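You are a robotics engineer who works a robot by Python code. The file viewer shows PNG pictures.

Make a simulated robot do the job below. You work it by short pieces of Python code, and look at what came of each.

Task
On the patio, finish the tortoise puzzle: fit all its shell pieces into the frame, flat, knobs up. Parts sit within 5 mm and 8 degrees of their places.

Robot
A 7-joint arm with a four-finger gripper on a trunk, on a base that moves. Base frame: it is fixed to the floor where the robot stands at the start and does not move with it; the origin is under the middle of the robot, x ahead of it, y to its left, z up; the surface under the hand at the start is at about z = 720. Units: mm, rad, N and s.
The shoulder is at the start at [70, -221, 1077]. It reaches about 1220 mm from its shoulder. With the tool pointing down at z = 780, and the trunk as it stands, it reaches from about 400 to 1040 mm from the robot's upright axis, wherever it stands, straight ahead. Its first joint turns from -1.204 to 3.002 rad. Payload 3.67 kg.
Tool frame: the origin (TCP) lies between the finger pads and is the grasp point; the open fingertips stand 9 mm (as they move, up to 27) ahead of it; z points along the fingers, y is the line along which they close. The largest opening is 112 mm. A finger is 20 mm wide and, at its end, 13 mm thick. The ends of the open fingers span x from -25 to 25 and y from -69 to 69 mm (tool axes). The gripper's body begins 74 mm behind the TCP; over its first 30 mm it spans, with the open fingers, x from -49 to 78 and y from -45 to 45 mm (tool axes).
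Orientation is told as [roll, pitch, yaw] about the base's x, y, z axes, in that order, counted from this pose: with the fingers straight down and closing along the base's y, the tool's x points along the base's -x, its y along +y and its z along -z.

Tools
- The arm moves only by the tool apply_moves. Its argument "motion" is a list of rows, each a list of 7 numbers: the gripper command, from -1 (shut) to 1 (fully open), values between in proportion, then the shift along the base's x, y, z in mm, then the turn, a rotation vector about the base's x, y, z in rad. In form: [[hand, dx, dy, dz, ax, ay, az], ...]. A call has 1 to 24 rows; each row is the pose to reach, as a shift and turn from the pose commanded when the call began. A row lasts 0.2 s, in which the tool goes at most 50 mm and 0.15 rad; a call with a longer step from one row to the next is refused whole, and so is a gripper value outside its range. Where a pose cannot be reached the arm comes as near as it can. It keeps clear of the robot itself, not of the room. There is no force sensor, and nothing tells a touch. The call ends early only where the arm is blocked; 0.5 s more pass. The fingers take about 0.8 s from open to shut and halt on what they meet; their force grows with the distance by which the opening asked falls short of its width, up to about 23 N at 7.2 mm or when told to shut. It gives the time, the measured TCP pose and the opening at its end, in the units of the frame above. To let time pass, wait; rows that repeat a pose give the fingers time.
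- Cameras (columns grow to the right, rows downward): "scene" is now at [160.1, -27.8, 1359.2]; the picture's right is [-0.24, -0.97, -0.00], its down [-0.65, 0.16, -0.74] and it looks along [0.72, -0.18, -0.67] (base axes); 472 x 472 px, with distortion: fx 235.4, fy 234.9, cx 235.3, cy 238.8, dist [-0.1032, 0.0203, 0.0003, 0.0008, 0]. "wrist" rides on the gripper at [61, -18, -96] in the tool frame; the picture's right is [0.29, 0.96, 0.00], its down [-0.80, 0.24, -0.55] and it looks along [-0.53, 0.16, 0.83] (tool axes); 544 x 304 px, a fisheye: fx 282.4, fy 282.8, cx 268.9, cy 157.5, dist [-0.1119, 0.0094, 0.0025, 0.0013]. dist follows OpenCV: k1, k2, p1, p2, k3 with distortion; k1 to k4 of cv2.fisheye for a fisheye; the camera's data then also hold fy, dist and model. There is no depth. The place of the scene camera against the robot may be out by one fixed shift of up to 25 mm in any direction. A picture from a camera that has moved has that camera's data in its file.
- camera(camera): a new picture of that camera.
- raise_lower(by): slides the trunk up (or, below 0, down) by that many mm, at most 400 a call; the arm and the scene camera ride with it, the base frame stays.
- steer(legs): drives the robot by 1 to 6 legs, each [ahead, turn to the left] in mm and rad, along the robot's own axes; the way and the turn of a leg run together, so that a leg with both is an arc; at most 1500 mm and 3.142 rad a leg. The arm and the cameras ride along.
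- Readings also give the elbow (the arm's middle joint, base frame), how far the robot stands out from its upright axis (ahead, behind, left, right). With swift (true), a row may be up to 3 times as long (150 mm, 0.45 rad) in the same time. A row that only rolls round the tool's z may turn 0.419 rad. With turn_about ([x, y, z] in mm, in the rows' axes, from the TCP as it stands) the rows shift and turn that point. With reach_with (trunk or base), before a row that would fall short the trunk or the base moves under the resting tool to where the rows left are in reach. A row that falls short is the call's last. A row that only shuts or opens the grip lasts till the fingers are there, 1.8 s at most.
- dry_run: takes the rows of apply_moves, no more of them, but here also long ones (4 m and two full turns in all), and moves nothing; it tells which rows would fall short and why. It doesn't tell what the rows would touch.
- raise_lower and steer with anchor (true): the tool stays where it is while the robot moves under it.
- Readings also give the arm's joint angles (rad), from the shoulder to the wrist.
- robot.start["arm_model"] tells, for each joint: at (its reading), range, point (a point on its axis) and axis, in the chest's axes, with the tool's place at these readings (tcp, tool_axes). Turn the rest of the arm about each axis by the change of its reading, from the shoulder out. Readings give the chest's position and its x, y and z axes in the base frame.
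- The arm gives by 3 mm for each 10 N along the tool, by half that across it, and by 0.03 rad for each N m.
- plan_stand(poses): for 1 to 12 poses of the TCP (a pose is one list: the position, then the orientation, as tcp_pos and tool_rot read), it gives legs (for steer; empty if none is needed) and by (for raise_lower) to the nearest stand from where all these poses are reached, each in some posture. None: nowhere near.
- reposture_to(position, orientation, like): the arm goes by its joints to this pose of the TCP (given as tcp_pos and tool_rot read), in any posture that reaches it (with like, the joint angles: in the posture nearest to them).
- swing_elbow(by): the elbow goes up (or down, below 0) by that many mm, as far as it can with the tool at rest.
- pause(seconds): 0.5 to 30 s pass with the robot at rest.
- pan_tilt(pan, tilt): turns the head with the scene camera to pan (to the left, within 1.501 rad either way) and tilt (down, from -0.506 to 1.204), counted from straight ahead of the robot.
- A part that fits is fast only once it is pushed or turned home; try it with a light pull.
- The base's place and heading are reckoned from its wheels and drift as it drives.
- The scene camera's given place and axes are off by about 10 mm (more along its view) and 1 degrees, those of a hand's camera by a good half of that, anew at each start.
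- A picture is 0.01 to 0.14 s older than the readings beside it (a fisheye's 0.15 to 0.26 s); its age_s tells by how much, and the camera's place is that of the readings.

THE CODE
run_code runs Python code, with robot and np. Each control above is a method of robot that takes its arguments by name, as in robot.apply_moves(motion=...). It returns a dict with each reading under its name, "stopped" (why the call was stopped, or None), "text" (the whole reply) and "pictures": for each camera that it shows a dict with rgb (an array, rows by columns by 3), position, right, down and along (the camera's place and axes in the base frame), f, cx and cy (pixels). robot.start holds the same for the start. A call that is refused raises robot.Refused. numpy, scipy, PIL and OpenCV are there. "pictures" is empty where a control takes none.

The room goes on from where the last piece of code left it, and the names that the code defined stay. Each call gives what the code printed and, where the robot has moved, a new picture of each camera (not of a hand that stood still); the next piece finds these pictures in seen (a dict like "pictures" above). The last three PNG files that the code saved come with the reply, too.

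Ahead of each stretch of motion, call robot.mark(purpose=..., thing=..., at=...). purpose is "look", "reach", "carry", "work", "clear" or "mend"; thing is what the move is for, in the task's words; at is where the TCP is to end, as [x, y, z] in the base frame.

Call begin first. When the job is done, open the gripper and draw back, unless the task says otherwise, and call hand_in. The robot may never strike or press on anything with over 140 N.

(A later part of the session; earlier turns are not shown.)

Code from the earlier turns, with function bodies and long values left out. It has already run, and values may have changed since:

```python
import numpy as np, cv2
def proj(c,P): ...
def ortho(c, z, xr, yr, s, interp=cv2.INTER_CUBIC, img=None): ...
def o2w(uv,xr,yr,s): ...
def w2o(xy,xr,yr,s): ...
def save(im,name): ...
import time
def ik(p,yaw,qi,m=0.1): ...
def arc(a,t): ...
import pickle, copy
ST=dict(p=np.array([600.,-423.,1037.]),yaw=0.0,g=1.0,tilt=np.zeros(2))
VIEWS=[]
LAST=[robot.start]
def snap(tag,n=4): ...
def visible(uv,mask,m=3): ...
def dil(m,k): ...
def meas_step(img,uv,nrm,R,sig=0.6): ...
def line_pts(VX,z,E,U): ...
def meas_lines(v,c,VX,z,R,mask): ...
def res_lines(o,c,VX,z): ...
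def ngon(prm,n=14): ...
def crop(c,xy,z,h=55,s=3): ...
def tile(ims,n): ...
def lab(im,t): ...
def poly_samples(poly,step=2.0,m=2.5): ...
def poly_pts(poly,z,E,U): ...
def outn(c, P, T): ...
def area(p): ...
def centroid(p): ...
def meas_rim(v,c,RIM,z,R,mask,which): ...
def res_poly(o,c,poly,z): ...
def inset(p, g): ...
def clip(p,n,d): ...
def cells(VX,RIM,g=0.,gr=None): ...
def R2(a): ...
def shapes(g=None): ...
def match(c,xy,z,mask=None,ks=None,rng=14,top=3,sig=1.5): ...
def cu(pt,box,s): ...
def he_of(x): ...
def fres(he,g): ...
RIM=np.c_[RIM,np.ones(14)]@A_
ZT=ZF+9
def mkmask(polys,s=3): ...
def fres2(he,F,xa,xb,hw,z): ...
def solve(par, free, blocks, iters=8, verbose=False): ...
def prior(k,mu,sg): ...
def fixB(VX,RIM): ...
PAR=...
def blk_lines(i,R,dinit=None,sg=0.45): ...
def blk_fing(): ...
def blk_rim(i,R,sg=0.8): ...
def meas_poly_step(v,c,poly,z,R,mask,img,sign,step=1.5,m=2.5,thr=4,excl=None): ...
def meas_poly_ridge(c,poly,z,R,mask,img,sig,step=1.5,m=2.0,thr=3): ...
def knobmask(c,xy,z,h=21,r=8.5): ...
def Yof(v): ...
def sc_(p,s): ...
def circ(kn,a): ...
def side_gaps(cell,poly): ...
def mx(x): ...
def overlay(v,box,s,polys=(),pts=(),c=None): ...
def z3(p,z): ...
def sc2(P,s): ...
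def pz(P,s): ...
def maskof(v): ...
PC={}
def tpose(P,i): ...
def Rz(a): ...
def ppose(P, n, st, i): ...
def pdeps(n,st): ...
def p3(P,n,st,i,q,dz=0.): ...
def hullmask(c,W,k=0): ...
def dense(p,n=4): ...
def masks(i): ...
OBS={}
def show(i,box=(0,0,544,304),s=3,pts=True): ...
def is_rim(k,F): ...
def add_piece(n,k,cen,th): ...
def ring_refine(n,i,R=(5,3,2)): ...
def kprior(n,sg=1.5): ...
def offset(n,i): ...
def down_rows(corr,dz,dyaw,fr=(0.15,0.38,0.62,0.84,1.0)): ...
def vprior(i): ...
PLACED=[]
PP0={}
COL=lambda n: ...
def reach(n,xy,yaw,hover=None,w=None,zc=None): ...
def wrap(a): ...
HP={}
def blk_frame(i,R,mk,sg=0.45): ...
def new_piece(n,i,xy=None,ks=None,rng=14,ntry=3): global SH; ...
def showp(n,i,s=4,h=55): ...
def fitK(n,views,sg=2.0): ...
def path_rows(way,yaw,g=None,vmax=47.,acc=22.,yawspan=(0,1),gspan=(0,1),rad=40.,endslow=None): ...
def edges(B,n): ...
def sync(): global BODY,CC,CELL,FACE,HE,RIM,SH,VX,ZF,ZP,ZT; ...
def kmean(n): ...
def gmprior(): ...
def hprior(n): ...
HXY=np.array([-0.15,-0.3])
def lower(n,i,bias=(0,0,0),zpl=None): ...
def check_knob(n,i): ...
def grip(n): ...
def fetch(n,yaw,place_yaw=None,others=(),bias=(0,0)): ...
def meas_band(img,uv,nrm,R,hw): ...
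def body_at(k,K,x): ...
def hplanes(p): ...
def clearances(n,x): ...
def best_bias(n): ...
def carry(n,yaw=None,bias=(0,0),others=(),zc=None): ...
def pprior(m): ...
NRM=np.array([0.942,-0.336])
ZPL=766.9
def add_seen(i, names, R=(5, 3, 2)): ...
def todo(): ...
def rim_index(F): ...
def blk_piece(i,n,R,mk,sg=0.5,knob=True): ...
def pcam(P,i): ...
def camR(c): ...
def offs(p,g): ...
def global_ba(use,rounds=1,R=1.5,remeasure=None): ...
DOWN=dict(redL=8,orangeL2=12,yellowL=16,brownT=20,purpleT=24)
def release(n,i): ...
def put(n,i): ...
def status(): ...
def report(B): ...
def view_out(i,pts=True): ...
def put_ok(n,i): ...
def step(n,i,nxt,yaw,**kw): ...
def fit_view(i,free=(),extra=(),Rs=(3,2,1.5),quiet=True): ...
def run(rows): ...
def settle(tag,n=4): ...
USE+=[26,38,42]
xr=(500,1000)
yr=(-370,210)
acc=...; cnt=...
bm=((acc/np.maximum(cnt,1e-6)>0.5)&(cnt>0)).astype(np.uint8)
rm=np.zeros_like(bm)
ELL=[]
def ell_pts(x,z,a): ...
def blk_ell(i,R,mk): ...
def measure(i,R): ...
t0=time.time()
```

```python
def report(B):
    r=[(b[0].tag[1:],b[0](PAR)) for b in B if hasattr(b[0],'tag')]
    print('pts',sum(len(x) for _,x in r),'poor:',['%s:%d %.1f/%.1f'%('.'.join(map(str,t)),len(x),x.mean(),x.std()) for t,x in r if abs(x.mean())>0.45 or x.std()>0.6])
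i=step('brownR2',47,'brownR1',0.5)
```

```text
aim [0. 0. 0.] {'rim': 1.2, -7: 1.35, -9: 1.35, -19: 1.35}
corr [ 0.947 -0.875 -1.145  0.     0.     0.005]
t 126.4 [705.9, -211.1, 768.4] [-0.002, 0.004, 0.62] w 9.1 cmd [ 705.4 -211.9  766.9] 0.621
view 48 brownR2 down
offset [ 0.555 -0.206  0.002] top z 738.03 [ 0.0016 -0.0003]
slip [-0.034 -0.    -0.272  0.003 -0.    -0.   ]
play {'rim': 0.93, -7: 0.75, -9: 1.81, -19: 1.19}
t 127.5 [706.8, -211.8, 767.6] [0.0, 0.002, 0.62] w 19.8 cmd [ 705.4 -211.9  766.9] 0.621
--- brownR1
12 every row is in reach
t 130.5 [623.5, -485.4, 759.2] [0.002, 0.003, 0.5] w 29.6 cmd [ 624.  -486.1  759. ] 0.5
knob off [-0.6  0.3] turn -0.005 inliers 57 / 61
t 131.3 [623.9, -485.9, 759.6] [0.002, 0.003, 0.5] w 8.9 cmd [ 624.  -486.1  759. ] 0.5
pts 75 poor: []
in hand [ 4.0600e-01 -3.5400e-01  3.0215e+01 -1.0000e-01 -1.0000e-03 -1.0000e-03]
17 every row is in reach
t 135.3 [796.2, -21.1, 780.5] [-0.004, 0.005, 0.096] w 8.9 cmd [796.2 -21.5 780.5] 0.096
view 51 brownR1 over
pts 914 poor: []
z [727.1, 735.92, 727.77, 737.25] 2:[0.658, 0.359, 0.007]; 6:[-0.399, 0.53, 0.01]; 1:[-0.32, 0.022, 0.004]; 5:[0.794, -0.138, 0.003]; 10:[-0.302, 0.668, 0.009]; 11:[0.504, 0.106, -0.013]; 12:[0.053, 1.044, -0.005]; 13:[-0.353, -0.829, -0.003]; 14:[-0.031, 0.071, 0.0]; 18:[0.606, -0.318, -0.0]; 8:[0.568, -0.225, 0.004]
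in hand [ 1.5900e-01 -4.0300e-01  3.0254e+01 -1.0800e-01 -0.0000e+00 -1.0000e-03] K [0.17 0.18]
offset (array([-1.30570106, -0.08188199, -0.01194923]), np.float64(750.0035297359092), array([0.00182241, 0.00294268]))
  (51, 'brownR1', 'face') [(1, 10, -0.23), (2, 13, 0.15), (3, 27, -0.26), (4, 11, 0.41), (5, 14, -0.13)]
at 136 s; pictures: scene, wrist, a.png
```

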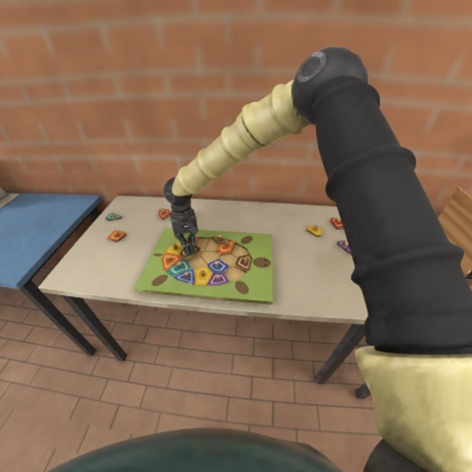

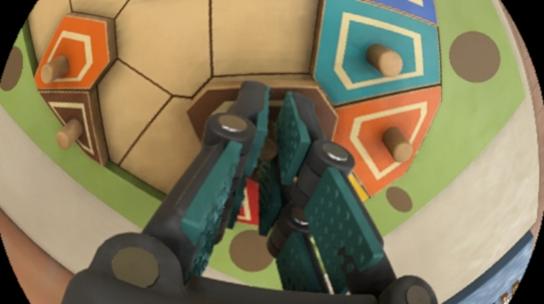

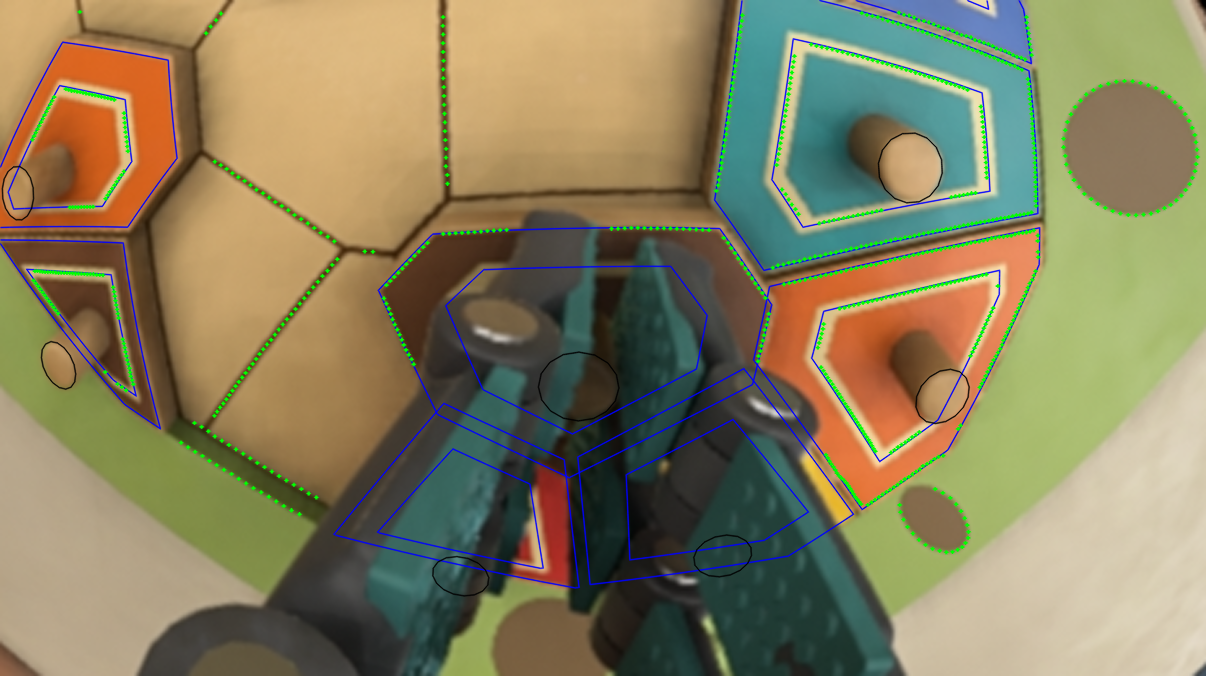

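```python
def dev(i): 
    v=VIEWS[i]; p,R=tpose(PAR,i); k=p+R@[0,0,35]; return np.r_[k-(v['cmd']['p']-[0,0,35]),wrap(v['rpy'][2]+PAR['d%d'%i][5]-v['cmd']['yaw'])]
DD=[]
for m,j in DOWN.items():
    a,b=dev(j-1),dev(j); co=VIEWS[j]['cmd']['p']-VIEWS[j-1]['cmd']['p']; DD.append(np.r_[a[:2],b[:2],co[:2]])
    print('%9s'%m,'hover',a.round(3),'down',b.round(3),'corr',co[:2].round(1))
DD=np.array(DD); print('now',dev(51).round(3))
for k in (0,1):
    A=np.c_[DD[:,k],DD[:,4+k],np.ones(len(DD))]; x,res,_,_=np.linalg.lstsq(A,DD[:,2+k],rcond=None); print(x.round(2),np.sqrt(res/(len(DD)-3)),np.std(DD[:,2+k]-DD[:,k]),np.std(DD[:,2+k]))
```

```text
redL hover [-0.411  0.103 -0.094 -0.004] down [ 0.112  0.137  0.63  -0.004] corr [0.4 0.6]
 orangeL2 hover [ 0.017 -0.914 -0.793 -0.005] down [-0.251 -0.603  1.162  0.003] corr [0.1 0.8]
  yellowL hover [ 0.251  0.97  -0.148  0.   ] down [ 0.409  0.941 -0.041  0.   ] corr [-2.7  0.8]
   brownT hover [-0.582  0.582 -0.261 -0.003] down [-0.402  0.98   1.719  0.   ] corr [ 1.4 -1.4]
  purpleT hover [ 0.593 -0.647 -0.659 -0.002] down [ 0.457 -0.339  1.274 -0.002] corr [-1.9  1.7]
 yellowR1 hover [-1.016  0.846  0.365  0.002] down [-0.834  1.08   1.278  0.005] corr [ 0.3 -1.4]
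   blueR2 hover [ 0.05   0.143  0.044 -0.002] down [-0.526  0.957  1.788  0.003] corr [-0.2  0.1]
    tealR hover [ 0.141  1.122 -0.116  0.006] down [-4.890e-01  7.910e-01  1.182e+00  1.000e-03] corr [-0.2 -1.5]
  orangeR hover [-0.128  0.299  0.495  0.002] down [-0.436  0.645  0.617 -0.001] corr [-0.  -0.3]
   blueR1 hover [-1.181  0.628 -0.563 -0.002] down [-0.701  0.724  0.808 -0.001] corr [ 1.3 -1.2]
  brownR2 hover [-0.569  0.597 -0.198 -0.005] down [-0.004  0.487  0.866 -0.001] corr [ 0.9 -0.9]
now [-0.792  0.186 -0.245 -0.001]
[ 0.25 -0.14 -0.19] [0.34852774] 0.407510471821749 0.41111898138302944
[ 0.71 -0.05  0.27] [0.29669256] 0.29101146633522496 0.5369051225439472
at 136 s; pictures: none, as the robot has not moved
```

```python
def put_ok(n,i):
    aim=best_bias(n); h=dev(i); ff=-np.array([-0.5*h[0]-0.15,-0.25*h[1]+0.25,0]); j=lower(n,i,aim+ff); e=offset(n,j); pl={k:round(float(s.min()),2) for k,s in clearances(n,e[0]).items()}; print('play',pl)
    r=np.concatenate([b[0](PAR) for b in OBS[j] if b[0].tag[1]==n]+[np.zeros(0)])
    ok=e[1]<739.0 and np.linalg.norm((e[0]-aim)[:2])<1.2 and abs(e[0][2]-aim[2])<0.02 and len(r)>20 and np.median(np.abs(r))<0.9
    if not ok: view_out(j,True); print('LOOK BEFORE RELEASE')
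    return j,ok
i=step('brownR1',51,'yellowR2',-0.4)
save(VIEWS[len(VIEWS)-2]['rgb'],'b.png')
```

```text
aim [ 0.039 -0.202  0.   ] {'rim': 47.17, 1: 1.08, 2: 1.66, -3: 1.17, 13: 1.2, 14: 1.48, -16: 1.3, -17: 1.18}
corr [ 1.099 -0.324 -0.654  0.     0.     0.015]
t 137.0 [798.0, -21.1, 768.4] [-0.003, 0.002, 0.112] w 8.9 cmd [797.3 -21.8 766.9] 0.111
view 52 brownR1 down
offset [0.263 0.006 0.004] top z 738.58 [-0.      0.0007]
slip [-0.066  0.072  0.137 -0.002 -0.    -0.001]
play {'rim': 46.95, 1: 0.87, 2: 1.53, -3: 1.1, 13: 1.2, 14: 1.32, -16: 1.5, -17: 1.48}
t 138.3 [796.2, -20.8, 768.1] [-0.001, 0.0, 0.112] w 20.1 cmd [797.3 -21.8 766.9] 0.111
--- yellowR2
17 every row is in reach
t 142.2 [826.9, -547.8, 757.9] [-0.002, -0.001, -0.398] w 30.1 cmd [ 827.4 -548.7  759. ] -0.4
knob off [-0.1  1. ] turn -0.007 inliers 57 / 57
t 143.0 [827.2, -548.0, 757.8] [0.0, 0.0, -0.403] w 8.6 cmd [ 827.4 -548.7  759. ] -0.4
pts 51 poor: ['yellowR2.face:51 0.0/0.8']
in hand [-5.4200e-01 -5.8800e-01  3.0105e+01  2.0900e-01  0.0000e+00  1.0000e-03]
15 every row is in reach
t 146.4 [736.7, -156.1, 780.2] [0.003, -0.001, -0.206] w 8.6 cmd [ 737.5 -156.2  780.5] -0.205
view 55 yellowR2 over
pts 1265 poor: []
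z [727.06, 735.88, 727.73, 737.21] 2:[0.665, 0.338, 0.007]; 6:[-0.403, 0.535, 0.01]; 1:[-0.296, 0.005, 0.004]; 5:[0.823, -0.14, 0.003]; 10:[-0.327, 0.661, 0.009]; 11:[0.485, 0.106, -0.013]; 12:[0.038, 1.062, -0.005]; 13:[-0.354, -0.847, -0.003]; 14:[-0.023, 0.049, 0.0]; 18:[0.944, -0.484, -0.006]; 8:[1.174, -0.138, 0.002]; 15:[0.587, 0.104, 0.002]
in hand [-0.23  -0.239 30.162  0.222  0.     0.   ] K [ 0.33 -0.  ]
offset (array([-0.29164752,  0.41675098,  0.01634309]), np.float64(749.4902374660101), array([-0.00091554, -0.00234235]))
  (55, 'yellowR2', 'face') [(1, 9, -0.2), (2, 12, 0.16), (3, 31, -0.02)]
at 147 s; pictures: scene, wrist, a.png, b.png
```

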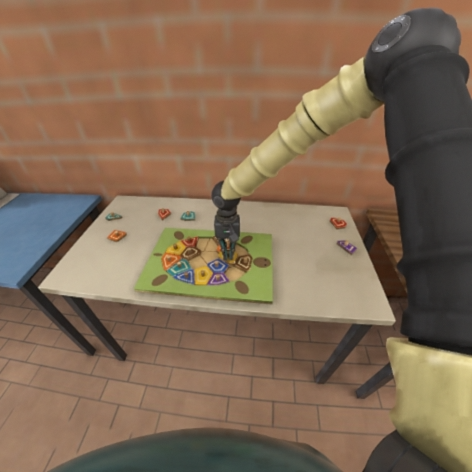

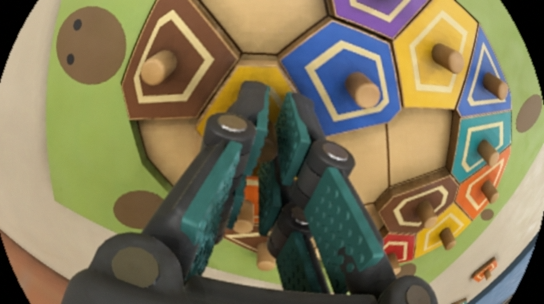

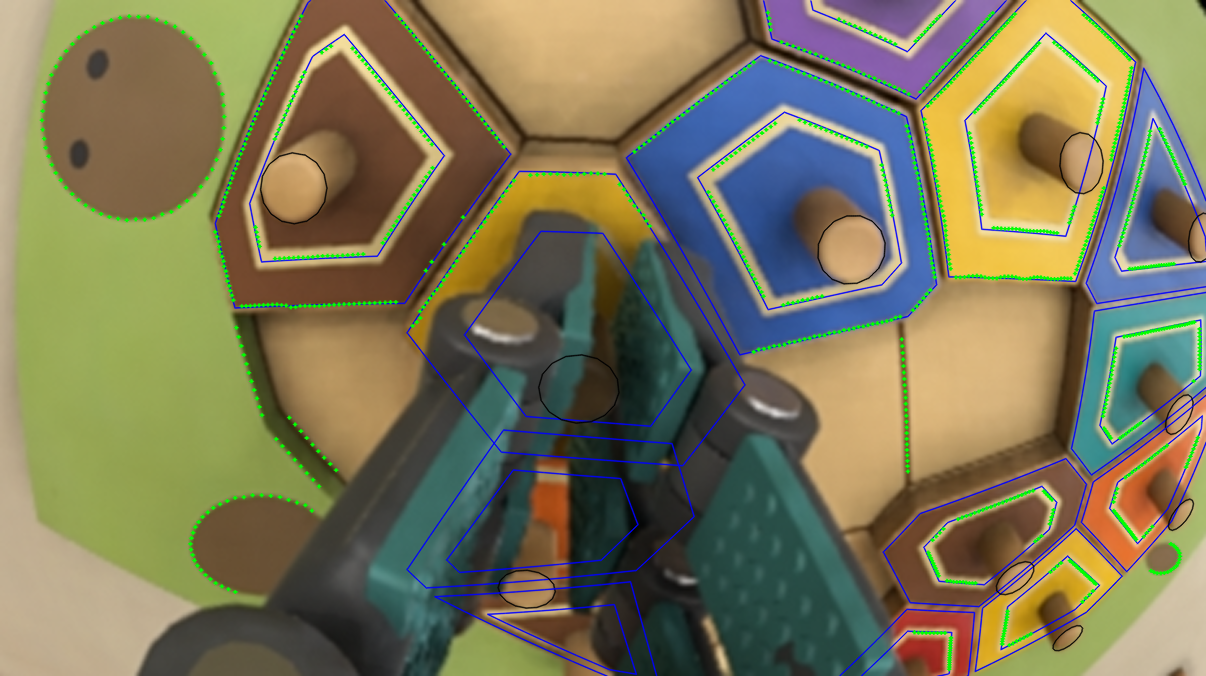

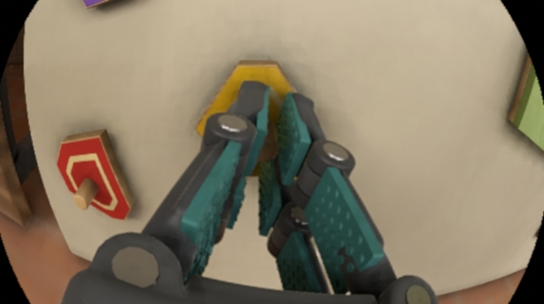

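```python
def hprior(n): return prior('ph_'+n,np.r_[HXY,HP[n],PAR['ph_'+n][3],0,0],np.array([0.25,0.25,0.12,0.2,0.003,0.003]))
HXY=np.array([-0.45,-0.2])
for m in HP: HP[m]=31.0
def grip(n):
    robot.mark(purpose='reach',thing=COL(n),at=[float(a) for a in ST['p']])
    r=run([[-1,0,0,0,0,0,0]]); i=snap(n+' shut',2); VIEWS[i]['rest']=True; sync()
    assert 6<r['gripper_width']<13, 'grip'
    VIEWS[i]['st']={n:'hand'}; HP[n]=31.0; PAR['ph_'+n]=np.r_[HXY,HP[n],wrap(PAR['pt_'+n][2]-r['tool_rot'][2]),0,0]
    for R in (4,2.5,1.5):
        B=blk_piece(i,n,R,masks(i)); sd=solve(PAR,['ph_'+n],B+[hprior(n)])
    report(B); print('in hand',PAR['ph_'+n].round(3)); PAR['ph_'+n][:2]=HXY; VIEWS[i]['st']={}; return i
VIEWS[54]['st']={}; new_piece('redR',54,(842,-676),ntry=2); USE.append(54)
global_ba(USE,2,remeasure=[54,55]); status()
print({PC[m]['cell']:(PAR['pp_'+m]-PP0[m]).round(2)[:2].tolist() for m in PLACED}); print({m:PAR['pt_'+m].round(2).tolist() for m in todo()})
print(PAR['ph_yellowR2'].round(2),offset('yellowR2',55)); best_bias('yellowR2')
for m in ('purpleR','redR','tealT','redT','orangeL1'): print(m,end=' '); best_bias(m)
ZH=781.2
```

```text
redR view 54 [(17, 0.72, '194/198', [854.72, -677.16, -0.39]), (4, 0.43, '27/49', [853.58, -668.93, 2.87])]
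z [726.36, 735.19, 727.04, 736.5] 2:[0.7, 0.357, 0.007]; 6:[-0.369, 0.523, 0.01]; 1:[-0.265, 0.028, 0.004]; 5:[0.834, -0.106, 0.003]; 10:[-0.31, 0.646, 0.009]; 11:[0.498, 0.112, -0.013]; 12:[0.045, 1.066, -0.005]; 13:[-0.339, -0.828, -0.003]; 14:[0.007, 0.048, 0.001]; 18:[0.964, -0.49, -0.006]; 8:[1.2, -0.121, 0.002]; 15:[0.589, 0.115, 0.002]
{2: [0.45, 0.38], 6: [0.56, 0.52], 1: [-0.19, -0.01], 5: [0.66, -0.7], 10: [-0.38, 0.34], 11: [0.18, -0.33], 12: [0.49, 0.28], 13: [0.09, -0.16], 14: [0.4, -0.06], 18: [0.32, -0.08], 8: [0.59, -0.03], 15: [0.32, 0.07]}
{'orangeL1': [978.62, 274.05, 0.66], 'tealT': [1052.75, -32.8, -0.72], 'redT': [1104.64, 80.52, 2.89], 'yellowR2': [827.39, -548.7, -0.18], 'purpleR': [711.47, -624.54, -2.39], 'redR': [855.51, -678.39, -0.39]}
[-0.49 -0.16 30.99  0.22  0.    0.  ] (array([-0.21198296,  0.40770637,  0.01579087]), np.float64(748.6585337529997), array([-0.00100267, -0.00238009]))
aim [ 0.128 -0.325  0.002] {'rim': 46.11, 6: 0.41, -7: 0.98, 8: 0.46, -9: 1.45, -17: 1.56, 18: 0.39}
purpleR aim [ 0.072 -0.228  0.   ] {'rim': 1.08, 2: 1.76, -4: 1.17, 15: 1.08, -17: 1.37}
redR aim [ 0.27   0.507 -0.   ] {'rim': 70.86, -3: 0.97, -4: 1.23, 6: 0.88, 15: 0.98, -16: 0.98, 18: 0.81, -19: 1.92}
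tealT aim [0. 0. 0.] {'rim': 1.2, 8: 2.02, 10: 1.66, 18: 1.34, -19: 1.35}
redT aim [0.777 0.117 0.002] {'rim': 0.82, 6: 0.78, 8: 0.79, -19: 1.67}
orangeL1 aim [ 0.722 -0.193 -0.   ] {'rim': 61.97, 11: 1.11, 12: 2.45, 13: 0.87, 15: 1.16, -17: 0.9, 18: 1.29}
at 147 s; pictures: none, as the robot has not moved
```

```python
PAR['fh']=np.array([-0.15]); PAR['h0']=np.array([-0.45,-0.2,31.0])
_bp=blk_piece
def blk_piece(i,n,R,mk,sg=0.5,knob=True):
    out=_bp(i,n,R,mk,sg,knob)
    if VIEWS[i]['st'][n]!='hand': return out
    res=[]
    for fn,dp,rb in out:
        if fn.tag[2]=='face':
            def f2(P,fn=fn):
                Q_=dict(P); g=P['gm'].copy(); g[0]+=P['fh'][0]; Q_['gm']=g; return fn(Q_)
            f2.o=fn.o; f2.tag=fn.tag; f2.sg=fn.sg; res.append((f2,dp+['fh'],rb))
        else: res.append((fn,dp,rb))
    return res
def hprior(n):
    th=PAR['ph_'+n][3]; sg=np.array([0.2,0.2,0.35,0.2,0.003,0.003])
    return (lambda P:(P['ph_'+n]-np.r_[P['h0'],th,0,0])/sg,['ph_'+n,'h0'],0)
def global_ba(use,rounds=1,R=1.5,remeasure=None):
    global HXY
    for _ in range(rounds):
        B=blk_fing()+[prior('VX',PAR['VX'],3),(lambda P:(offs(ngon(P['ng']),0.6)-P['RIM']).ravel()/0.08,['ng','RIM'],0),gmprior(),prior('zq',PAR['zf']+10,0.7),prior('fh',[0],0.5),prior('h0',[0,0,30.5],2.)]; keys={'ng','RIM','fh','h0'}
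        for i in use:
            b=measure(i,R) if (remeasure is None or i in remeasure or i not in OBS) else OBS[i]
            B+=b+[vprior(i)]; keys.add('d%d'%i)
            for x in b: keys|=set(x[1])
        for m,j in DOWN.items():
            if j in use: B.append((lambda P,m=m,j=j:np.array([ppose(P,m,'hand',j)[1][2]-P['zq'][0]-0.1])/0.2,['ph_'+m,'d%d'%j,'zq'],3))
        for k in sorted(keys):
            if k.startswith('K_'): B.append(prior(k,kmean(k[2:]),0.3)[:2]+(3,))
            if k.startswith('ph_'): B.append(hprior(k[3:]))
            if k.startswith('pp_'): B.append(prior(k,PP0[k[3:]],np.array([0.4,0.4,0.01])))
            if k.startswith('pt_'): B.append(prior(k,PAR[k],np.array([3,3,0.1])))
        sd=solve(PAR,sorted(keys|{'he','fg','f70','gm'}),B,iters=3); sync(); HXY=PAR['h0'][:2].copy()
        for m,j in DOWN.items(): PP0[m]=offset(m,j)[0]
        for m in PLACED:
            if 'pp_'+m not in keys: PAR['pp_'+m]=PP0[m].copy()
    return sd
global_ba(USE,2,remeasure=[i_ for i_ in USE if 'hand' in VIEWS[i_].get('st',{}).values()]); status(); print(PAR['fh'],PAR['h0'],PAR['he'].round(3),PAR['gm'].round(2))
fw=[]
for m in PLACED:
    y=VIEWS[DOWN[m]]['rpy'][2]; fw.append(np.r_[R2(-y)@(PAR['pp_'+m]-PP0[m])[:2],offset(m,DOWN[m])[1]-PAR['zq'][0]])
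print(np.round(fw,2).T,np.mean(fw,0))
print(PAR['ph_yellowR2'].round(2),offset('yellowR2',55)); best_bias('yellowR2')
```

```text
z [728.07, 736.89, 728.75, 738.22] 2:[0.673, 0.334, 0.006]; 6:[-0.375, 0.588, 0.01]; 1:[-0.22, -0.067, 0.003]; 5:[0.828, -0.172, 0.003]; 10:[-0.278, 0.792, 0.008]; 11:[0.545, 0.166, -0.013]; 12:[0.135, 1.092, -0.005]; 13:[-0.289, -0.85, -0.003]; 14:[0.022, 0.044, 0.0]; 18:[0.957, -0.45, -0.007]; 8:[1.202, -0.05, 0.002]; 15:[0.648, 0.109, 0.001]
[-0.25326678] [-2.38128359e-02  2.17253382e-02  2.99443061e+01] [ 4.341e+00  3.400e-02 -1.884e+00 -6.000e-03  4.000e-03 -1.300e-02] [ 1.8   1.    0.51  0.62  0.33  0.99 18.5   7.  ]
[[ 0.19  0.24 -0.32  0.43 -0.   -0.02 -0.02 -0.14 -0.02 -0.03  0.2  -0.09]
 [ 0.1   0.06 -0.32 -0.15  0.02 -0.06  0.02 -0.22 -0.39  0.03 -0.41 -0.15]
 [ 0.18  0.18  0.16  0.24  0.26 -0.1   0.2  -0.34 -0.29 -0.07  0.17  0.33]] [ 0.03449951 -0.12337995  0.07704669]
[-1.400e-01  2.000e-02  2.984e+01  2.200e-01  0.000e+00  0.000e+00] (array([0.0984349 , 0.56860502, 0.01831443]), np.float64(749.8094676676676), array([-0.00078643, -0.00227348]))
aim [ 0.113 -0.282  0.002] {'rim': 46.13, 6: 0.43, -7: 1.02, 8: 0.43, -9: 1.44, -17: 1.53, 18: 0.38}
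at 147 s; pictures: none, as the robot has not moved
```

```python
def yawcorr(i,e2):
    ty=VIEWS[i]['rpy'][2]+PAR['d%d'%i][5]
    return wrap(ty-e2-0.003*np.sign(e2)-ST['yaw']) if abs(e2)>0.004 else 0.
def align(n,i,aim):
    e,zz,_=offset(n,i); e=e-aim; clear=zz-10.0-PAR['zq'][0]; dz=-max(0,clear-1.0)
    robot.mark(purpose='carry',thing=COL(n),at=[float(ST['p'][0]-e[0]),float(ST['p'][1]-e[1]),ZPL])
    run([[ST['g'],float(-e[0]),float(-e[1]),float(dz),0.,0.,float(yawcorr(i,e[2]))]]); j=settle(n+' lined'); VIEWS[j]['st']=dict(VIEWS[i]['st'])
    fit_view(j,['pp_'+m for m in PLACED],[pprior(m) for m in PLACED]); e=offset(n,j)
    print('lined up',e[0].round(3),'clear',round(e[1]-10-PAR['zq'][0],2),'play',{k:round(float(s.min()),2) for k,s in clearances(n,e[0]).items()}); return j
aim=best_bias('yellowR2'); j=align('yellowR2',55,aim); print(dev(55).round(2),dev(j).round(2))
```

```text
aim [ 0.113 -0.282  0.002] {'rim': 46.13, 6: 0.43, -7: 1.02, 8: 0.43, -9: 1.44, -17: 1.53, 18: 0.38}
t 147.3 [737.3, -157.9, 779.8] [0.005, 0.0, -0.225] w 8.6 cmd [ 737.5 -157.   779.9] -0.226
view 56 yellowR2 lined
lined up [-0.031 -0.77   0.   ] clear 1.27 play {'rim': 45.67, 6: 0.53, -7: 0.73, 8: -0.07, -9: 1.29, -17: 2.06, 18: 0.7}
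[-0.28  0.27 -0.85 -0.  ] [-0.43 -0.22 -0.58  0.  ]
at 148 s; pictures: scene, wrist
```

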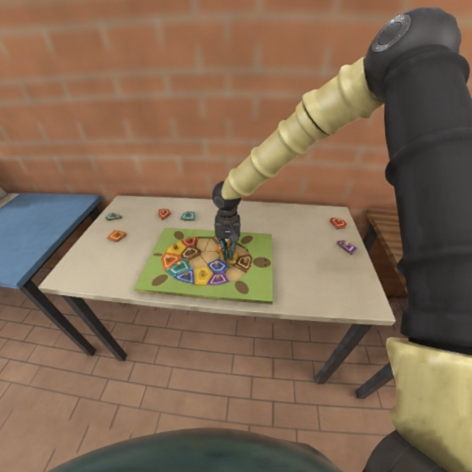

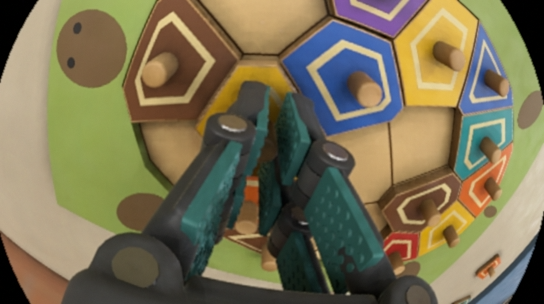

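```python
def lower(n,i,bias=(0,0,0),zpl=None):
    e,zz,_=offset(n,i); e=e-np.array(bias); dz=(zpl or ZPL)-ST['p'][2]; clear=zz-10.0-PAR['zq'][0]; dy=yawcorr(i,e[2])
    first=-max(0.2,clear-1.5); zs=[first,first-1.8]+list(np.linspace(first-1.8,dz,4)[1:])
    rows=[[ST['g'],float(-e[0]),float(-e[1]),float(z),0.,0.,float(dy)] for z in zs]; print('corr',np.round(rows[0][1:],3))
    robot.mark(purpose='carry',thing=COL(n),at=[float(ST['p'][0]-e[0]),float(ST['p'][1]-e[1]),ZPL])
    run(rows); j=settle(n+' down'); VIEWS[j]['st']=dict(VIEWS[i]['st']); old=PAR['ph_'+n].copy()
    fit_view(j,['pp_'+m for m in PLACED],[pprior(m) for m in PLACED],Rs=(4,2.5,1.5))
    e2=offset(n,j); print('offset',e2[0].round(3),'above neighbours',round(e2[1]-PAR['zq'][0],2),e2[2].round(4))
    P2=copy.deepcopy(PAR); solve(P2,['ph_'+n],[b for b in OBS[j] if b[0].tag[1]==n]+[prior('ph_'+n,old,np.array([1,1,0.3,0.1,0.003,0.003]))]); print('slip',(P2['ph_'+n]-old).round(3))
    return j
j=lower('yellowR2',56,aim+[0,-0.12,0]); print({k:round(float(s.min()),2) for k,s in clearances('yellowR2',offset('yellowR2',j)[0]).items()}); report(OBS[j]); view_out(j,False)
```

```text
corr [ 0.144  0.369 -0.2    0.     0.     0.   ]
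t 149.1 [736.3, -156.6, 768.3] [0.003, 0.0, -0.223] w 8.6 cmd [ 737.7 -156.6  766.9] -0.226
view 57 yellowR2 down
offset [0.284 0.05  0.001] above neighbours -0.53 [ 0.0012 -0.0011]
slip [-0.306  0.13   0.06   0.011 -0.    -0.   ]
{'rim': 46.44, 6: 0.24, -7: 1.21, 8: 0.77, -9: 1.63, -17: 1.17, 18: 0.83}
pts 1242 poor: ['yellowR2.face:52 0.8/0.4']
at 150 s; pictures: scene, wrist, a.png
```

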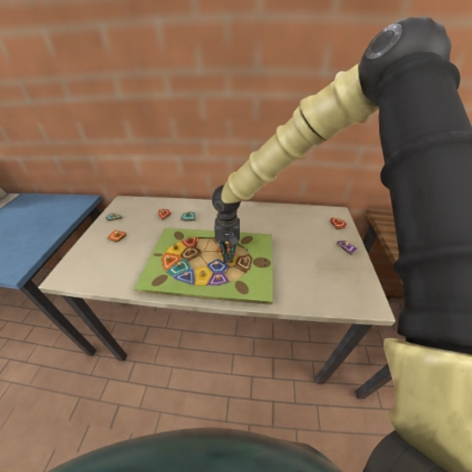

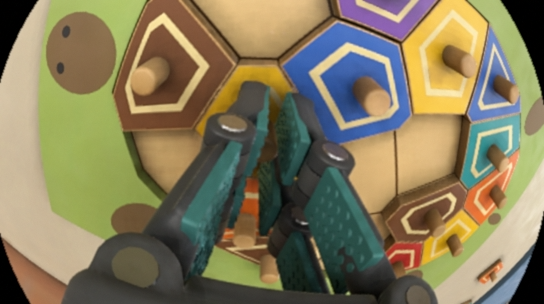

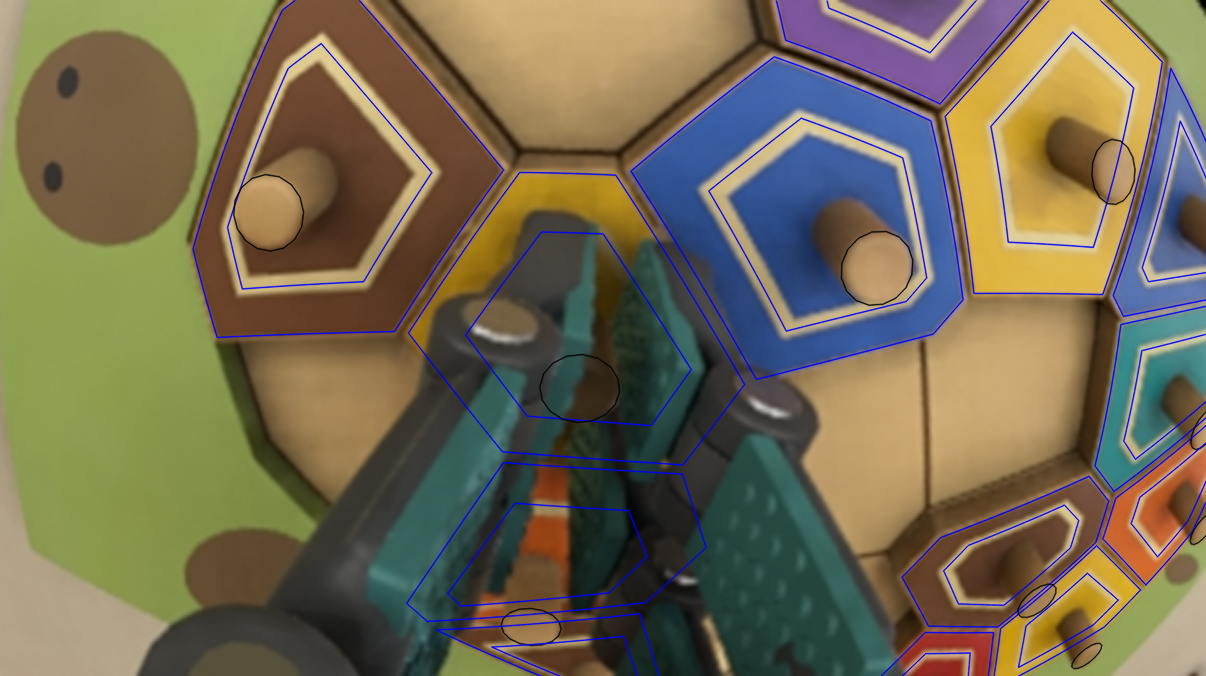

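```python
def grip(n):
    robot.mark(purpose='reach',thing=COL(n),at=[float(a) for a in ST['p']])
    r=run([[-1,0,0,0,0,0,0]]); i=snap(n+' shut',2); VIEWS[i]['rest']=True; sync()
    assert 6<r['gripper_width']<13, 'grip'
    VIEWS[i]['st']={n:'hand'}; HP[n]=30.0; PAR['ph_'+n]=np.r_[PAR['h0'],wrap(PAR['pt_'+n][2]-r['tool_rot'][2]),0,0]
    for R in (4,2.5,1.5):
        B=blk_piece(i,n,R,masks(i)); sd=solve(PAR,['ph_'+n],B+[hprior(n)])
    print('in hand',PAR['ph_'+n].round(3)); PAR['ph_'+n][:3]=PAR['h0']; VIEWS[i]['st']={}; return i
def put_ok(n,i):
    aim=best_bias(n); play=min(s.min() for k,s in clearances(n,aim).items() if k=='rim' or k>0)
    h=dev(i); ff=-np.array([-0.5*h[0]-0.05,-0.25*h[1]+0.2,0])
    if play<0.75: i=align(n,i,aim); ff=np.array([0,-0.12,0])
    j=lower(n,i,aim+ff); e=offset(n,j); pl={k:round(float(s.min()),2) for k,s in clearances(n,e[0]).items()}; print('play',pl)
    r=np.concatenate([b[0](PAR) for b in OBS[j] if b[0].tag[1]==n]+[np.zeros(0)])
    ok=e[1]<PAR['zq'][0]+1.1 and np.linalg.norm((e[0]-aim)[:2])<1.2 and abs(e[0][2]-aim[2])<0.02 and len(r)>20 and np.median(np.abs(r))<1.0
    if not ok: view_out(j,True); print('LOOK BEFORE RELEASE')
    return j,ok
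release('yellowR2',57)
i=fetch('purpleR',-1.0)
```

```text
t 150.2 [737.6, -157.0, 767.0] [-0.001, 0.0, -0.224] w 20.0 cmd [ 737.7 -156.6  766.9] -0.226
16 every row is in reach
t 154.0 [711.5, -624.3, 758.5] [-0.004, 0.002, -1.001] w 29.1 cmd [ 711.2 -624.6  759. ] -1.0
knob off [-0.3  0.1] turn -0.005 inliers 64 / 70
t 154.7 [711.9, -624.8, 758.6] [-0.004, 0.002, -1.001] w 9.0 cmd [ 711.2 -624.6  759. ] -1.0
in hand [ 1.200e-02  2.300e-02  2.978e+01 -1.391e+00  1.000e-03 -1.000e-03]
20 every row is in reach
t 159.1 [838.6, -71.1, 780.9] [0.0, 0.0, 1.391] w 9.0 cmd [838.2 -70.7 781.2] 1.395
view 60 purpleR over
pts 751 poor: ['orangeL2.face:54 -0.1/0.6', 'yellowR2.face:95 0.5/0.3']
z [728.06, 736.88, 728.75, 738.23] 2:[0.711, 0.326, 0.006]; 6:[-0.32, 0.596, 0.008]; 1:[-0.177, -0.09, 0.003]; 5:[0.892, -0.215, 0.001]; 10:[-0.278, 0.785, 0.008]; 11:[0.54, 0.148, -0.013]; 12:[0.131, 1.077, -0.005]; 13:[-0.279, -0.866, -0.003]; 14:[0.033, 0.043, 0.0]; 18:[0.683, -0.233, 0.002]; 8:[1.219, 0.011, 0.002]; 15:[0.662, 0.108, 0.001]; 19:[0.269, -0.032, 0.009]
in hand [ 1.8000e-02  3.7000e-02  2.9772e+01 -1.3970e+00  0.0000e+00 -0.0000e+00] K [-0.01  0.02]
offset (array([-0.07708782,  0.0868001 , -0.0048692 ]), np.float64(751.3700856682389), array([-0.00153191, -0.00168747]))
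  (60, 'purpleR', 'face') [(0, 33, 0.0), (1, 8, -0.07), (4, 16, -0.05)]
  (60, 'purpleR', 'ring') [(0, 8, 0.01), (4, 2, 0.11)]
at 160 s; pictures: scene, wrist, a.png
```

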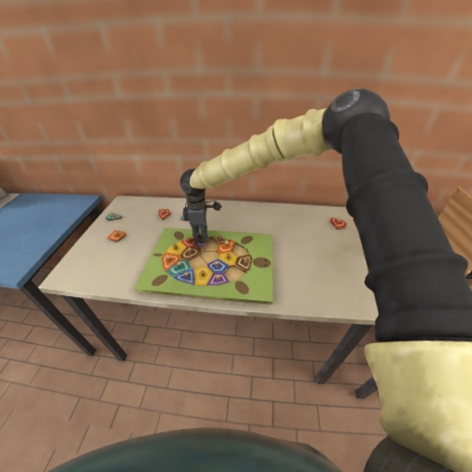

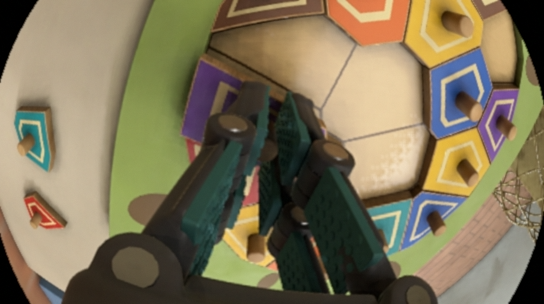

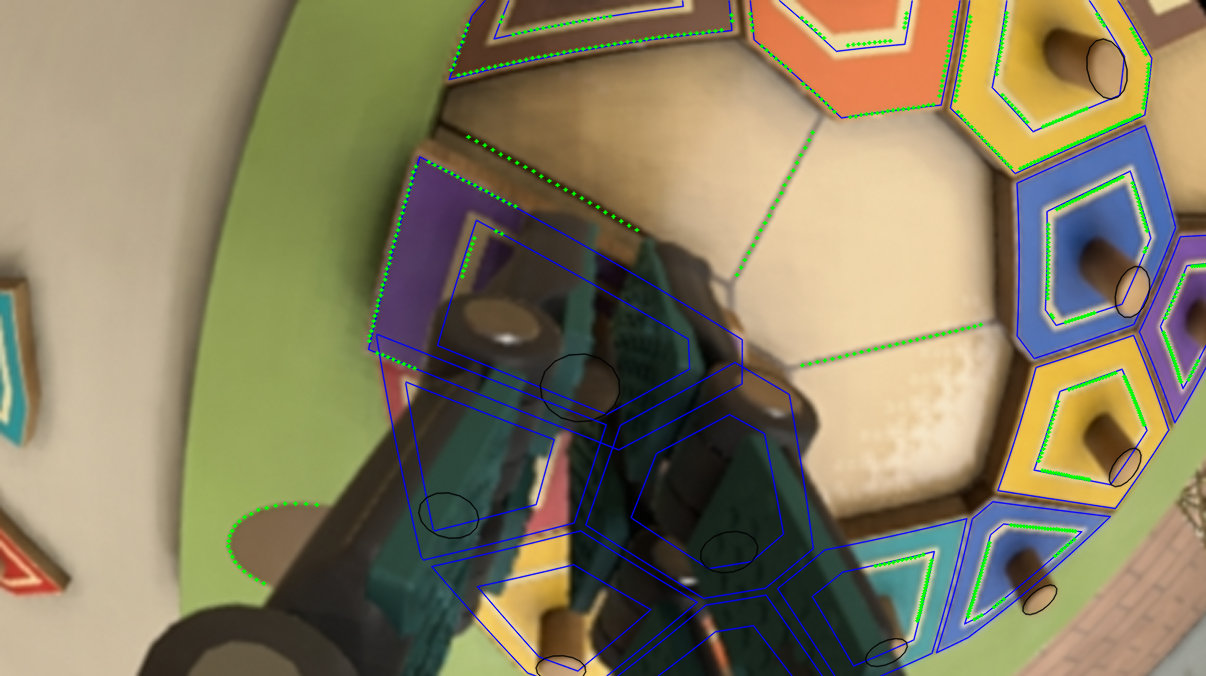

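```python
i=step('purpleR',60,'redR',0.5)
```

```text
aim [ 0.099 -0.222  0.   ] {'rim': 1.05, 2: 1.74, -4: 1.19, 15: 1.05, -17: 1.4}
corr [ 0.192 -0.48  -1.64   0.     0.     0.005]
t 160.9 [838.4, -71.3, 769.4] [-0.001, 0.001, 1.403] w 9.0 cmd [838.4 -71.1 766.9] 1.4
view 61 purpleR down
offset [ 0.147 -0.192  0.005] above neighbours -0.04 [-0.0008 -0.0002]
slip [ 0.034  0.021  0.224  0.003 -0.001  0.001]
play {'rim': 0.89, 2: 1.79, -4: 1.11, 15: 1.06, -17: 1.38}
t 162.0 [837.5, -70.9, 767.6] [-0.001, 0.001, 1.403] w 20.1 cmd [838.4 -71.1 766.9] 1.4
--- redR
19 every row is in reach
t 166.8 [854.0, -677.7, 758.5] [-0.001, 0.003, 0.505] w 28.8 cmd [ 854.9 -678.1  759. ] 0.5
knob off [-0.5  1. ] turn 0.008 inliers 75 / 75
t 167.3 [854.5, -677.4, 758.5] [-0.001, 0.003, 0.505] w 8.4 cmd [ 854.9 -678.1  759. ] 0.5
in hand [-2.7900e-01 -2.7400e-01  3.0111e+01 -8.9500e-01  1.0000e-03 -0.0000e+00]
19 every row is in reach
t 171.4 [775.7, -92.4, 780.4] [0.002, -0.001, 0.896] w 8.4 cmd [775.4 -92.7 781.2] 0.899
view 64 redR over
pts 1417 poor: ['orangeL2.ring:46 -0.0/0.7', 'yellowR1.face:172 0.6/0.4']
z [728.04, 736.85, 728.74, 738.22] 2:[0.74, 0.333, 0.007]; 6:[-0.217, 0.634, 0.009]; 1:[-0.172, -0.096, 0.003]; 5:[0.768, -0.243, -0.001]; 10:[-0.301, 0.77, 0.008]; 11:[0.535, 0.126, -0.013]; 12:[0.123, 1.053, -0.005]; 13:[-0.28, -0.886, -0.003]; 14:[0.025, 0.033, 0.0]; 18:[0.662, -0.212, 0.003]; 8:[1.199, 0.052, 0.001]; 15:[0.652, 0.117, 0.001]; 19:[0.245, -0.038, 0.01]; 3:[0.343, -0.437, 0.006]
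in hand [ 2.8000e-02 -2.9000e-02  2.9857e+01 -9.2600e-01 -0.0000e+00 -0.0000e+00] K [0.   0.01]
offset (array([ 0.09960196,  0.51348249, -0.03100093]), np.float64(751.9548843080494), array([-0.00205845, -0.00294723]))
  (64, 'redR', 'face') [(1, 10, -0.03), (2, 31, 0.0), (3, 18, -0.07), (4, 18, 0.03), (5, 7, -0.03)]
at 172 s; pictures: scene, wrist, a.png
```

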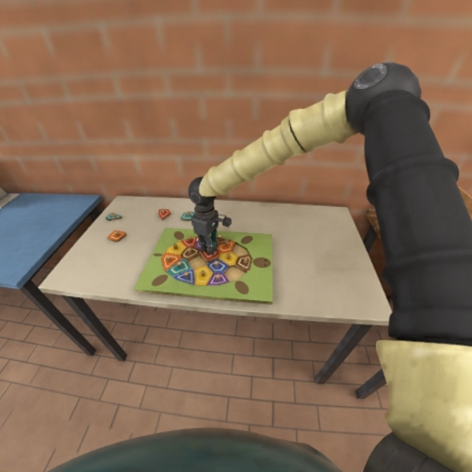

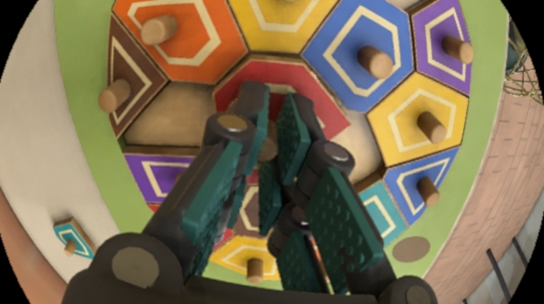

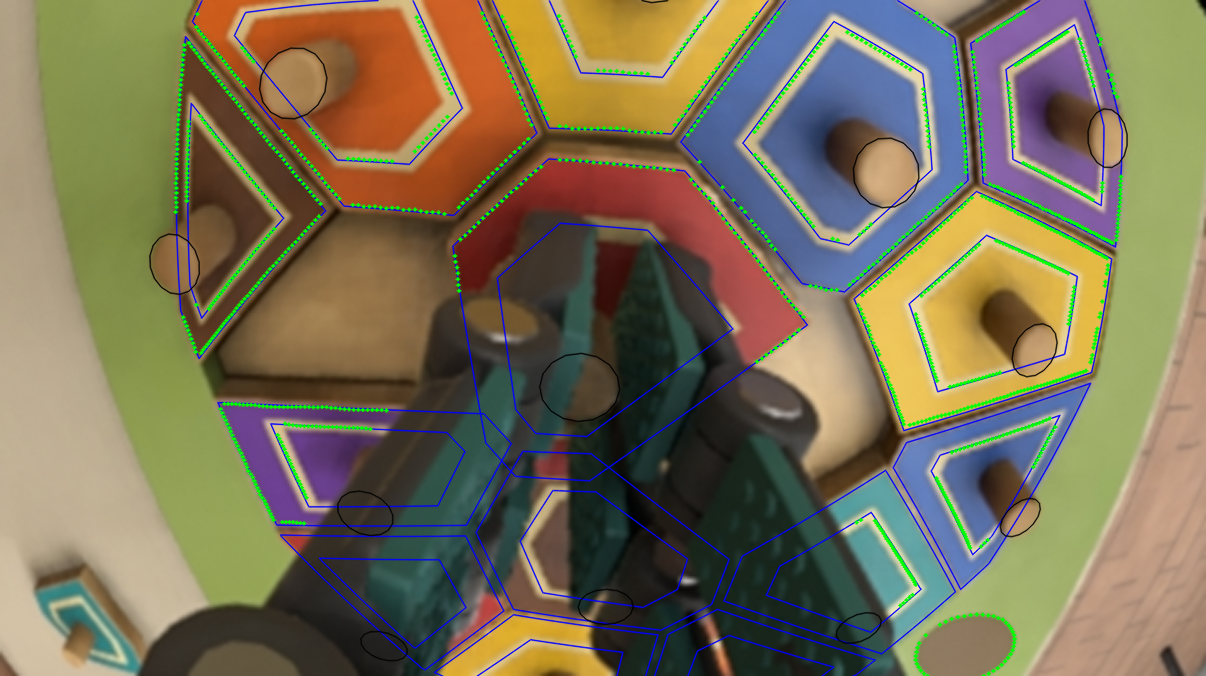

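```python
def moved(i,thr=0.35):
    P2=copy.deepcopy(PAR); B=measure(i,2)+[vprior(i)]+[prior('pp_'+m,PAR['pp_'+m],np.array([0.25,0.25,0.007]))[:2]+(1.5,) for m in PLACED]
    sd=solve(P2,['d%d'%i]+['pp_'+m for m in PLACED],B,iters=10); out={}
    for m in PLACED:
        d=P2['pp_'+m]-PAR['pp_'+m]
        if np.linalg.norm(d*[1,1,30])>0.15: print(' ',m,PC[m]['cell'],d.round(3),sd['pp_'+m].round(3))
        if np.linalg.norm(d*[1,1,30])>thr: out[m]=P2['pp_'+m].copy()
    return out
SINCE={}
def measure(i,R):
    mk=masks(i); B=blk_frame(i,R,mk)+blk_ell(i,R,mk)
    for n,st in VIEWS[i].get('st',{}).items():
        if st=='placed' and i<SINCE.get(n,0): continue
        B+=blk_piece(i,n,R,mk)
    OBS[i]=B; return B
def renew(m,since,x):
    SINCE[m]=since; PAR['pp_'+m]=x.copy(); FIX0[m]=x.copy()
    for i_ in OBS:
        if i_<since and VIEWS[i_].get('st',{}).get(m)=='placed': OBS[i_]=[b for b in OBS[i_] if b[0].tag[1]!=m]
FIX0={}
class PPD(dict):
    def __getitem__(s,k): return FIX0[k] if k in FIX0 else dict.__getitem__(s,k)
PP0=PPD(PP0)
print('view 60'); moved(60); print('view 64'); mv=moved(64)
for m,x in mv.items(): renew(m,57,x)
if 'blueR1' not in mv: renew('blueR1',57,PAR['pp_blueR1'])
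global_ba(USE,1,remeasure=[57,60,61,64]); status(); measure(64,1.5); report(OBS[64]); print(offset('redR',64)); best_bias('redR')
```

```text
view 60
  orangeL2 6 [ 0.179  0.029 -0.004] [0.124 0.095 0.006]
view 64
  orangeL2 6 [0.267 0.032 0.007] [0.118 0.11  0.003]
z [728.04, 736.85, 728.74, 738.21] 2:[0.742, 0.332, 0.006]; 6:[-0.245, 0.651, 0.009]; 1:[-0.17, -0.094, 0.003]; 5:[0.752, -0.231, -0.001]; 10:[-0.297, 0.772, 0.008]; 11:[0.537, 0.131, -0.013]; 12:[0.128, 1.056, -0.005]; 13:[-0.276, -0.882, -0.003]; 14:[0.029, 0.034, 0.0]; 18:[0.587, -0.138, 0.004]; 8:[1.22, 0.015, 0.002]; 15:[0.662, 0.11, 0.002]; 19:[0.189, -0.021, 0.01]; 3:[0.355, -0.454, 0.007]
pts 1416 poor: ['orangeL2.ring:46 -0.0/0.6', 'yellowR1.face:172 0.6/0.4']
(array([ 0.06180205,  0.53040309, -0.0314387 ]), np.float64(751.9627957084515), array([-0.00261912, -0.00293347]))
aim [0.143 0.509 0.   ] {'rim': 71.0, 3: 1.09, -4: 1.35, 6: 0.87, 15: 1.05, -16: 0.93, 18: 0.92, 19: 1.49}
at 172 s; pictures: none, as the robot has not moved
```

```python
j,ok=put_ok('redR',64); print(ok); view_out(j,False)
def drive(legs):
    c=np.zeros(2); h=0
    for a,t in legs:
        d,_=arc(a,t); c=c+R2(h)@d; h+=t
    return c,h
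T4=dict(tealL=(1141,321),orangeL1=(979,274),redT=(1105,80),tealT=(1053,-33),c4=(832,-110),c16=(737,-45),c7=(768,-205),c9=(671,-156))
qn=np.array(LAST[0]['joint angles'])
for legs in ([[90,0.62]],[[70,0.8]],[[0,0.9],[250,0],[0,-0.7]],[[120,1.2],[130,-0.9]],[[110,1.3],[120,-0.9]]):
    c_,h=drive(legs); sh=c_+R2(h)@[70,-221]; print(legs,c_.round(),round(h,2),'edge',round(535-c_@NRM),'shoulder',sh.round())
    for k in ('tealL','c16','c7','c9'):
        v=R2(-h)@(np.array(T4[k])-c_); out=[]
        for z in (760,826):
            q,e=ik(np.r_[v,z-1078],0.3-h,qn); out.append((q[:6].round(2).tolist(),round(e)))
        print('   ',k,round(np.linalg.norm(np.array(T4[k])-sh)),out)
```

```text
aim [0.143 0.509 0.   ] {'rim': 71.0, 3: 1.09, -4: 1.35, 6: 0.87, 15: 1.05, -16: 0.93, 18: 0.92, 19: 1.49}
corr [ 0.093 -0.08  -2.253  0.     0.     0.03 ]
t 173.3 [775.5, -91.3, 767.9] [-0.001, -0.001, 0.927] w 8.4 cmd [775.5 -92.8 766.9] 0.929
view 65 redR down
offset [-0.193  0.721  0.002] above neighbours 0.39 [-0.0001 -0.0021]
slip [-0.133  0.025  0.205 -0.001 -0.    -0.   ]
play {'rim': 71.37, 3: 1.37, -4: 1.69, 6: 1.22, 15: 0.99, -16: 0.56, 18: 0.67, 19: 1.53}
True
[[90, 0.62]] [84. 27.] 0.62 edge 465 shoulder [ 270. -112.]
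    tealL 973 [([1.68, 0.35, 0.73, 0.59, -0.82, -1.26], 0), ([1.77, 0.37, 0.72, 0.63, -0.81, -1.31], 0)]
    c16 472 [([2.54, 0.42, -0.32, 2.29, -0.75, -0.2], 0), ([2.72, 0.46, -0.32, 2.31, -0.78, -0.38], 0)]
    c7 507 [([2.73, 0.65, -0.62, 2.21, -0.83, -0.3], 0), ([2.9, 0.61, -0.65, 2.23, -0.77, -0.44], 0)]
    c9 404 [([2.83, 0.73, -0.56, 2.41, -1.46, -0.39], 9), ([2.95, 0.6, -0.6, 2.41, -1.02, -0.43], 17)]
[[70, 0.8]] [63. 27.] 0.8 edge 485 shoulder [270. -77.]
    tealL 958 [([1.75, 0.6, 0.66, 0.71, -0.82, -1.21], 0), ([1.84, 0.61, 0.64, 0.74, -0.82, -1.27], 0)]
    c16 468 [([2.65, 0.54, -0.57, 2.3, -0.73, -0.19], 0), ([2.84, 0.52, -0.6, 2.32, -0.71, -0.35], 0)]
    c7 514 [([2.89, 0.72, -0.92, 2.19, -0.73, -0.29], 0), ([2.95, 0.58, -0.95, 2.21, -0.44, -0.37], 0)]
    c9 409 [([2.88, 0.66, -0.88, 2.41, -1.29, -0.19], 5), ([2.95, 0.51, -0.92, 2.41, -0.55, -0.27], 13)]
[[0, 0.9], [250, 0], [0, -0.7]] [155. 196.] 0.2 edge 454 shoulder [268.  -7.]
    tealL 933 [([1.77, 0.12, 0.74, 0.87, -0.84, -1.15], 0), ([1.85, 0.14, 0.75, 0.9, -0.82, -1.21], 0)]
    c16 471 [([2.49, 0.36, -0.12, 2.29, -0.97, -0.25], 0), ([2.66, 0.51, -0.06, 2.31, -1.03, -0.49], 0)]
    c7 538 [([2.63, 0.7, -0.3, 2.14, -1.06, -0.47], 0), ([2.19, 1.59, 0.89, 2.16, -1.61, -1.53], 0)]
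    c9 430 [([2.58, 0.43, -0.41, 2.38, -0.98, -0.13], 0), ([2.81, 0.52, -0.4, 2.4, -1.0, -0.37], 0)]
[[120, 1.2], [130, -0.9]] [185. 149.] 0.3 edge 411 shoulder [317. -41.]
    tealL 900 [([1.84, 0.21, 0.69, 1.04, -0.84, -1.07], 0), ([1.92, 0.22, 0.7, 1.06, -0.82, -1.14], 0)]
    c16 420 [([2.56, 0.84, 0.05, 2.4, -1.59, -0.7], 0), ([2.16, 1.38, 0.85, 2.41, -1.59, -1.41], 4)]
    c7 480 [([2.66, 0.59, -0.46, 2.27, -0.99, -0.28], 0), ([2.85, 0.6, -0.48, 2.29, -0.93, -0.45], 0)]
    c9 372 [([2.87, 0.93, -0.4, 2.41, -1.5, -0.66], 34), ([2.95, 0.71, -0.44, 2.41, -1.12, -0.59], 43)]
[[110, 1.3], [120, -0.9]] [158. 149.] 0.4 edge 436 shoulder [309. -27.]
    tealL 902 [([1.85, 0.32, 0.66, 1.03, -0.84, -1.08], 0), ([1.93, 0.33, 0.66, 1.05, -0.82, -1.14], 0)]
    c16 429 [([2.53, 0.34, -0.32, 2.38, -0.8, -0.11], 0), ([2.74, 0.42, -0.3, 2.4, -0.88, -0.32], 0)]
    c7 493 [([2.73, 0.65, -0.59, 2.24, -0.93, -0.3], 0), ([2.91, 0.62, -0.61, 2.26, -0.86, -0.45], 0)]
    c9 385 [([2.9, 0.82, -0.58, 2.41, -1.46, -0.49], 24), ([2.95, 0.6, -0.61, 2.41, -0.95, -0.44], 32)]
at 174 s; pictures: scene, wrist, a.png
```

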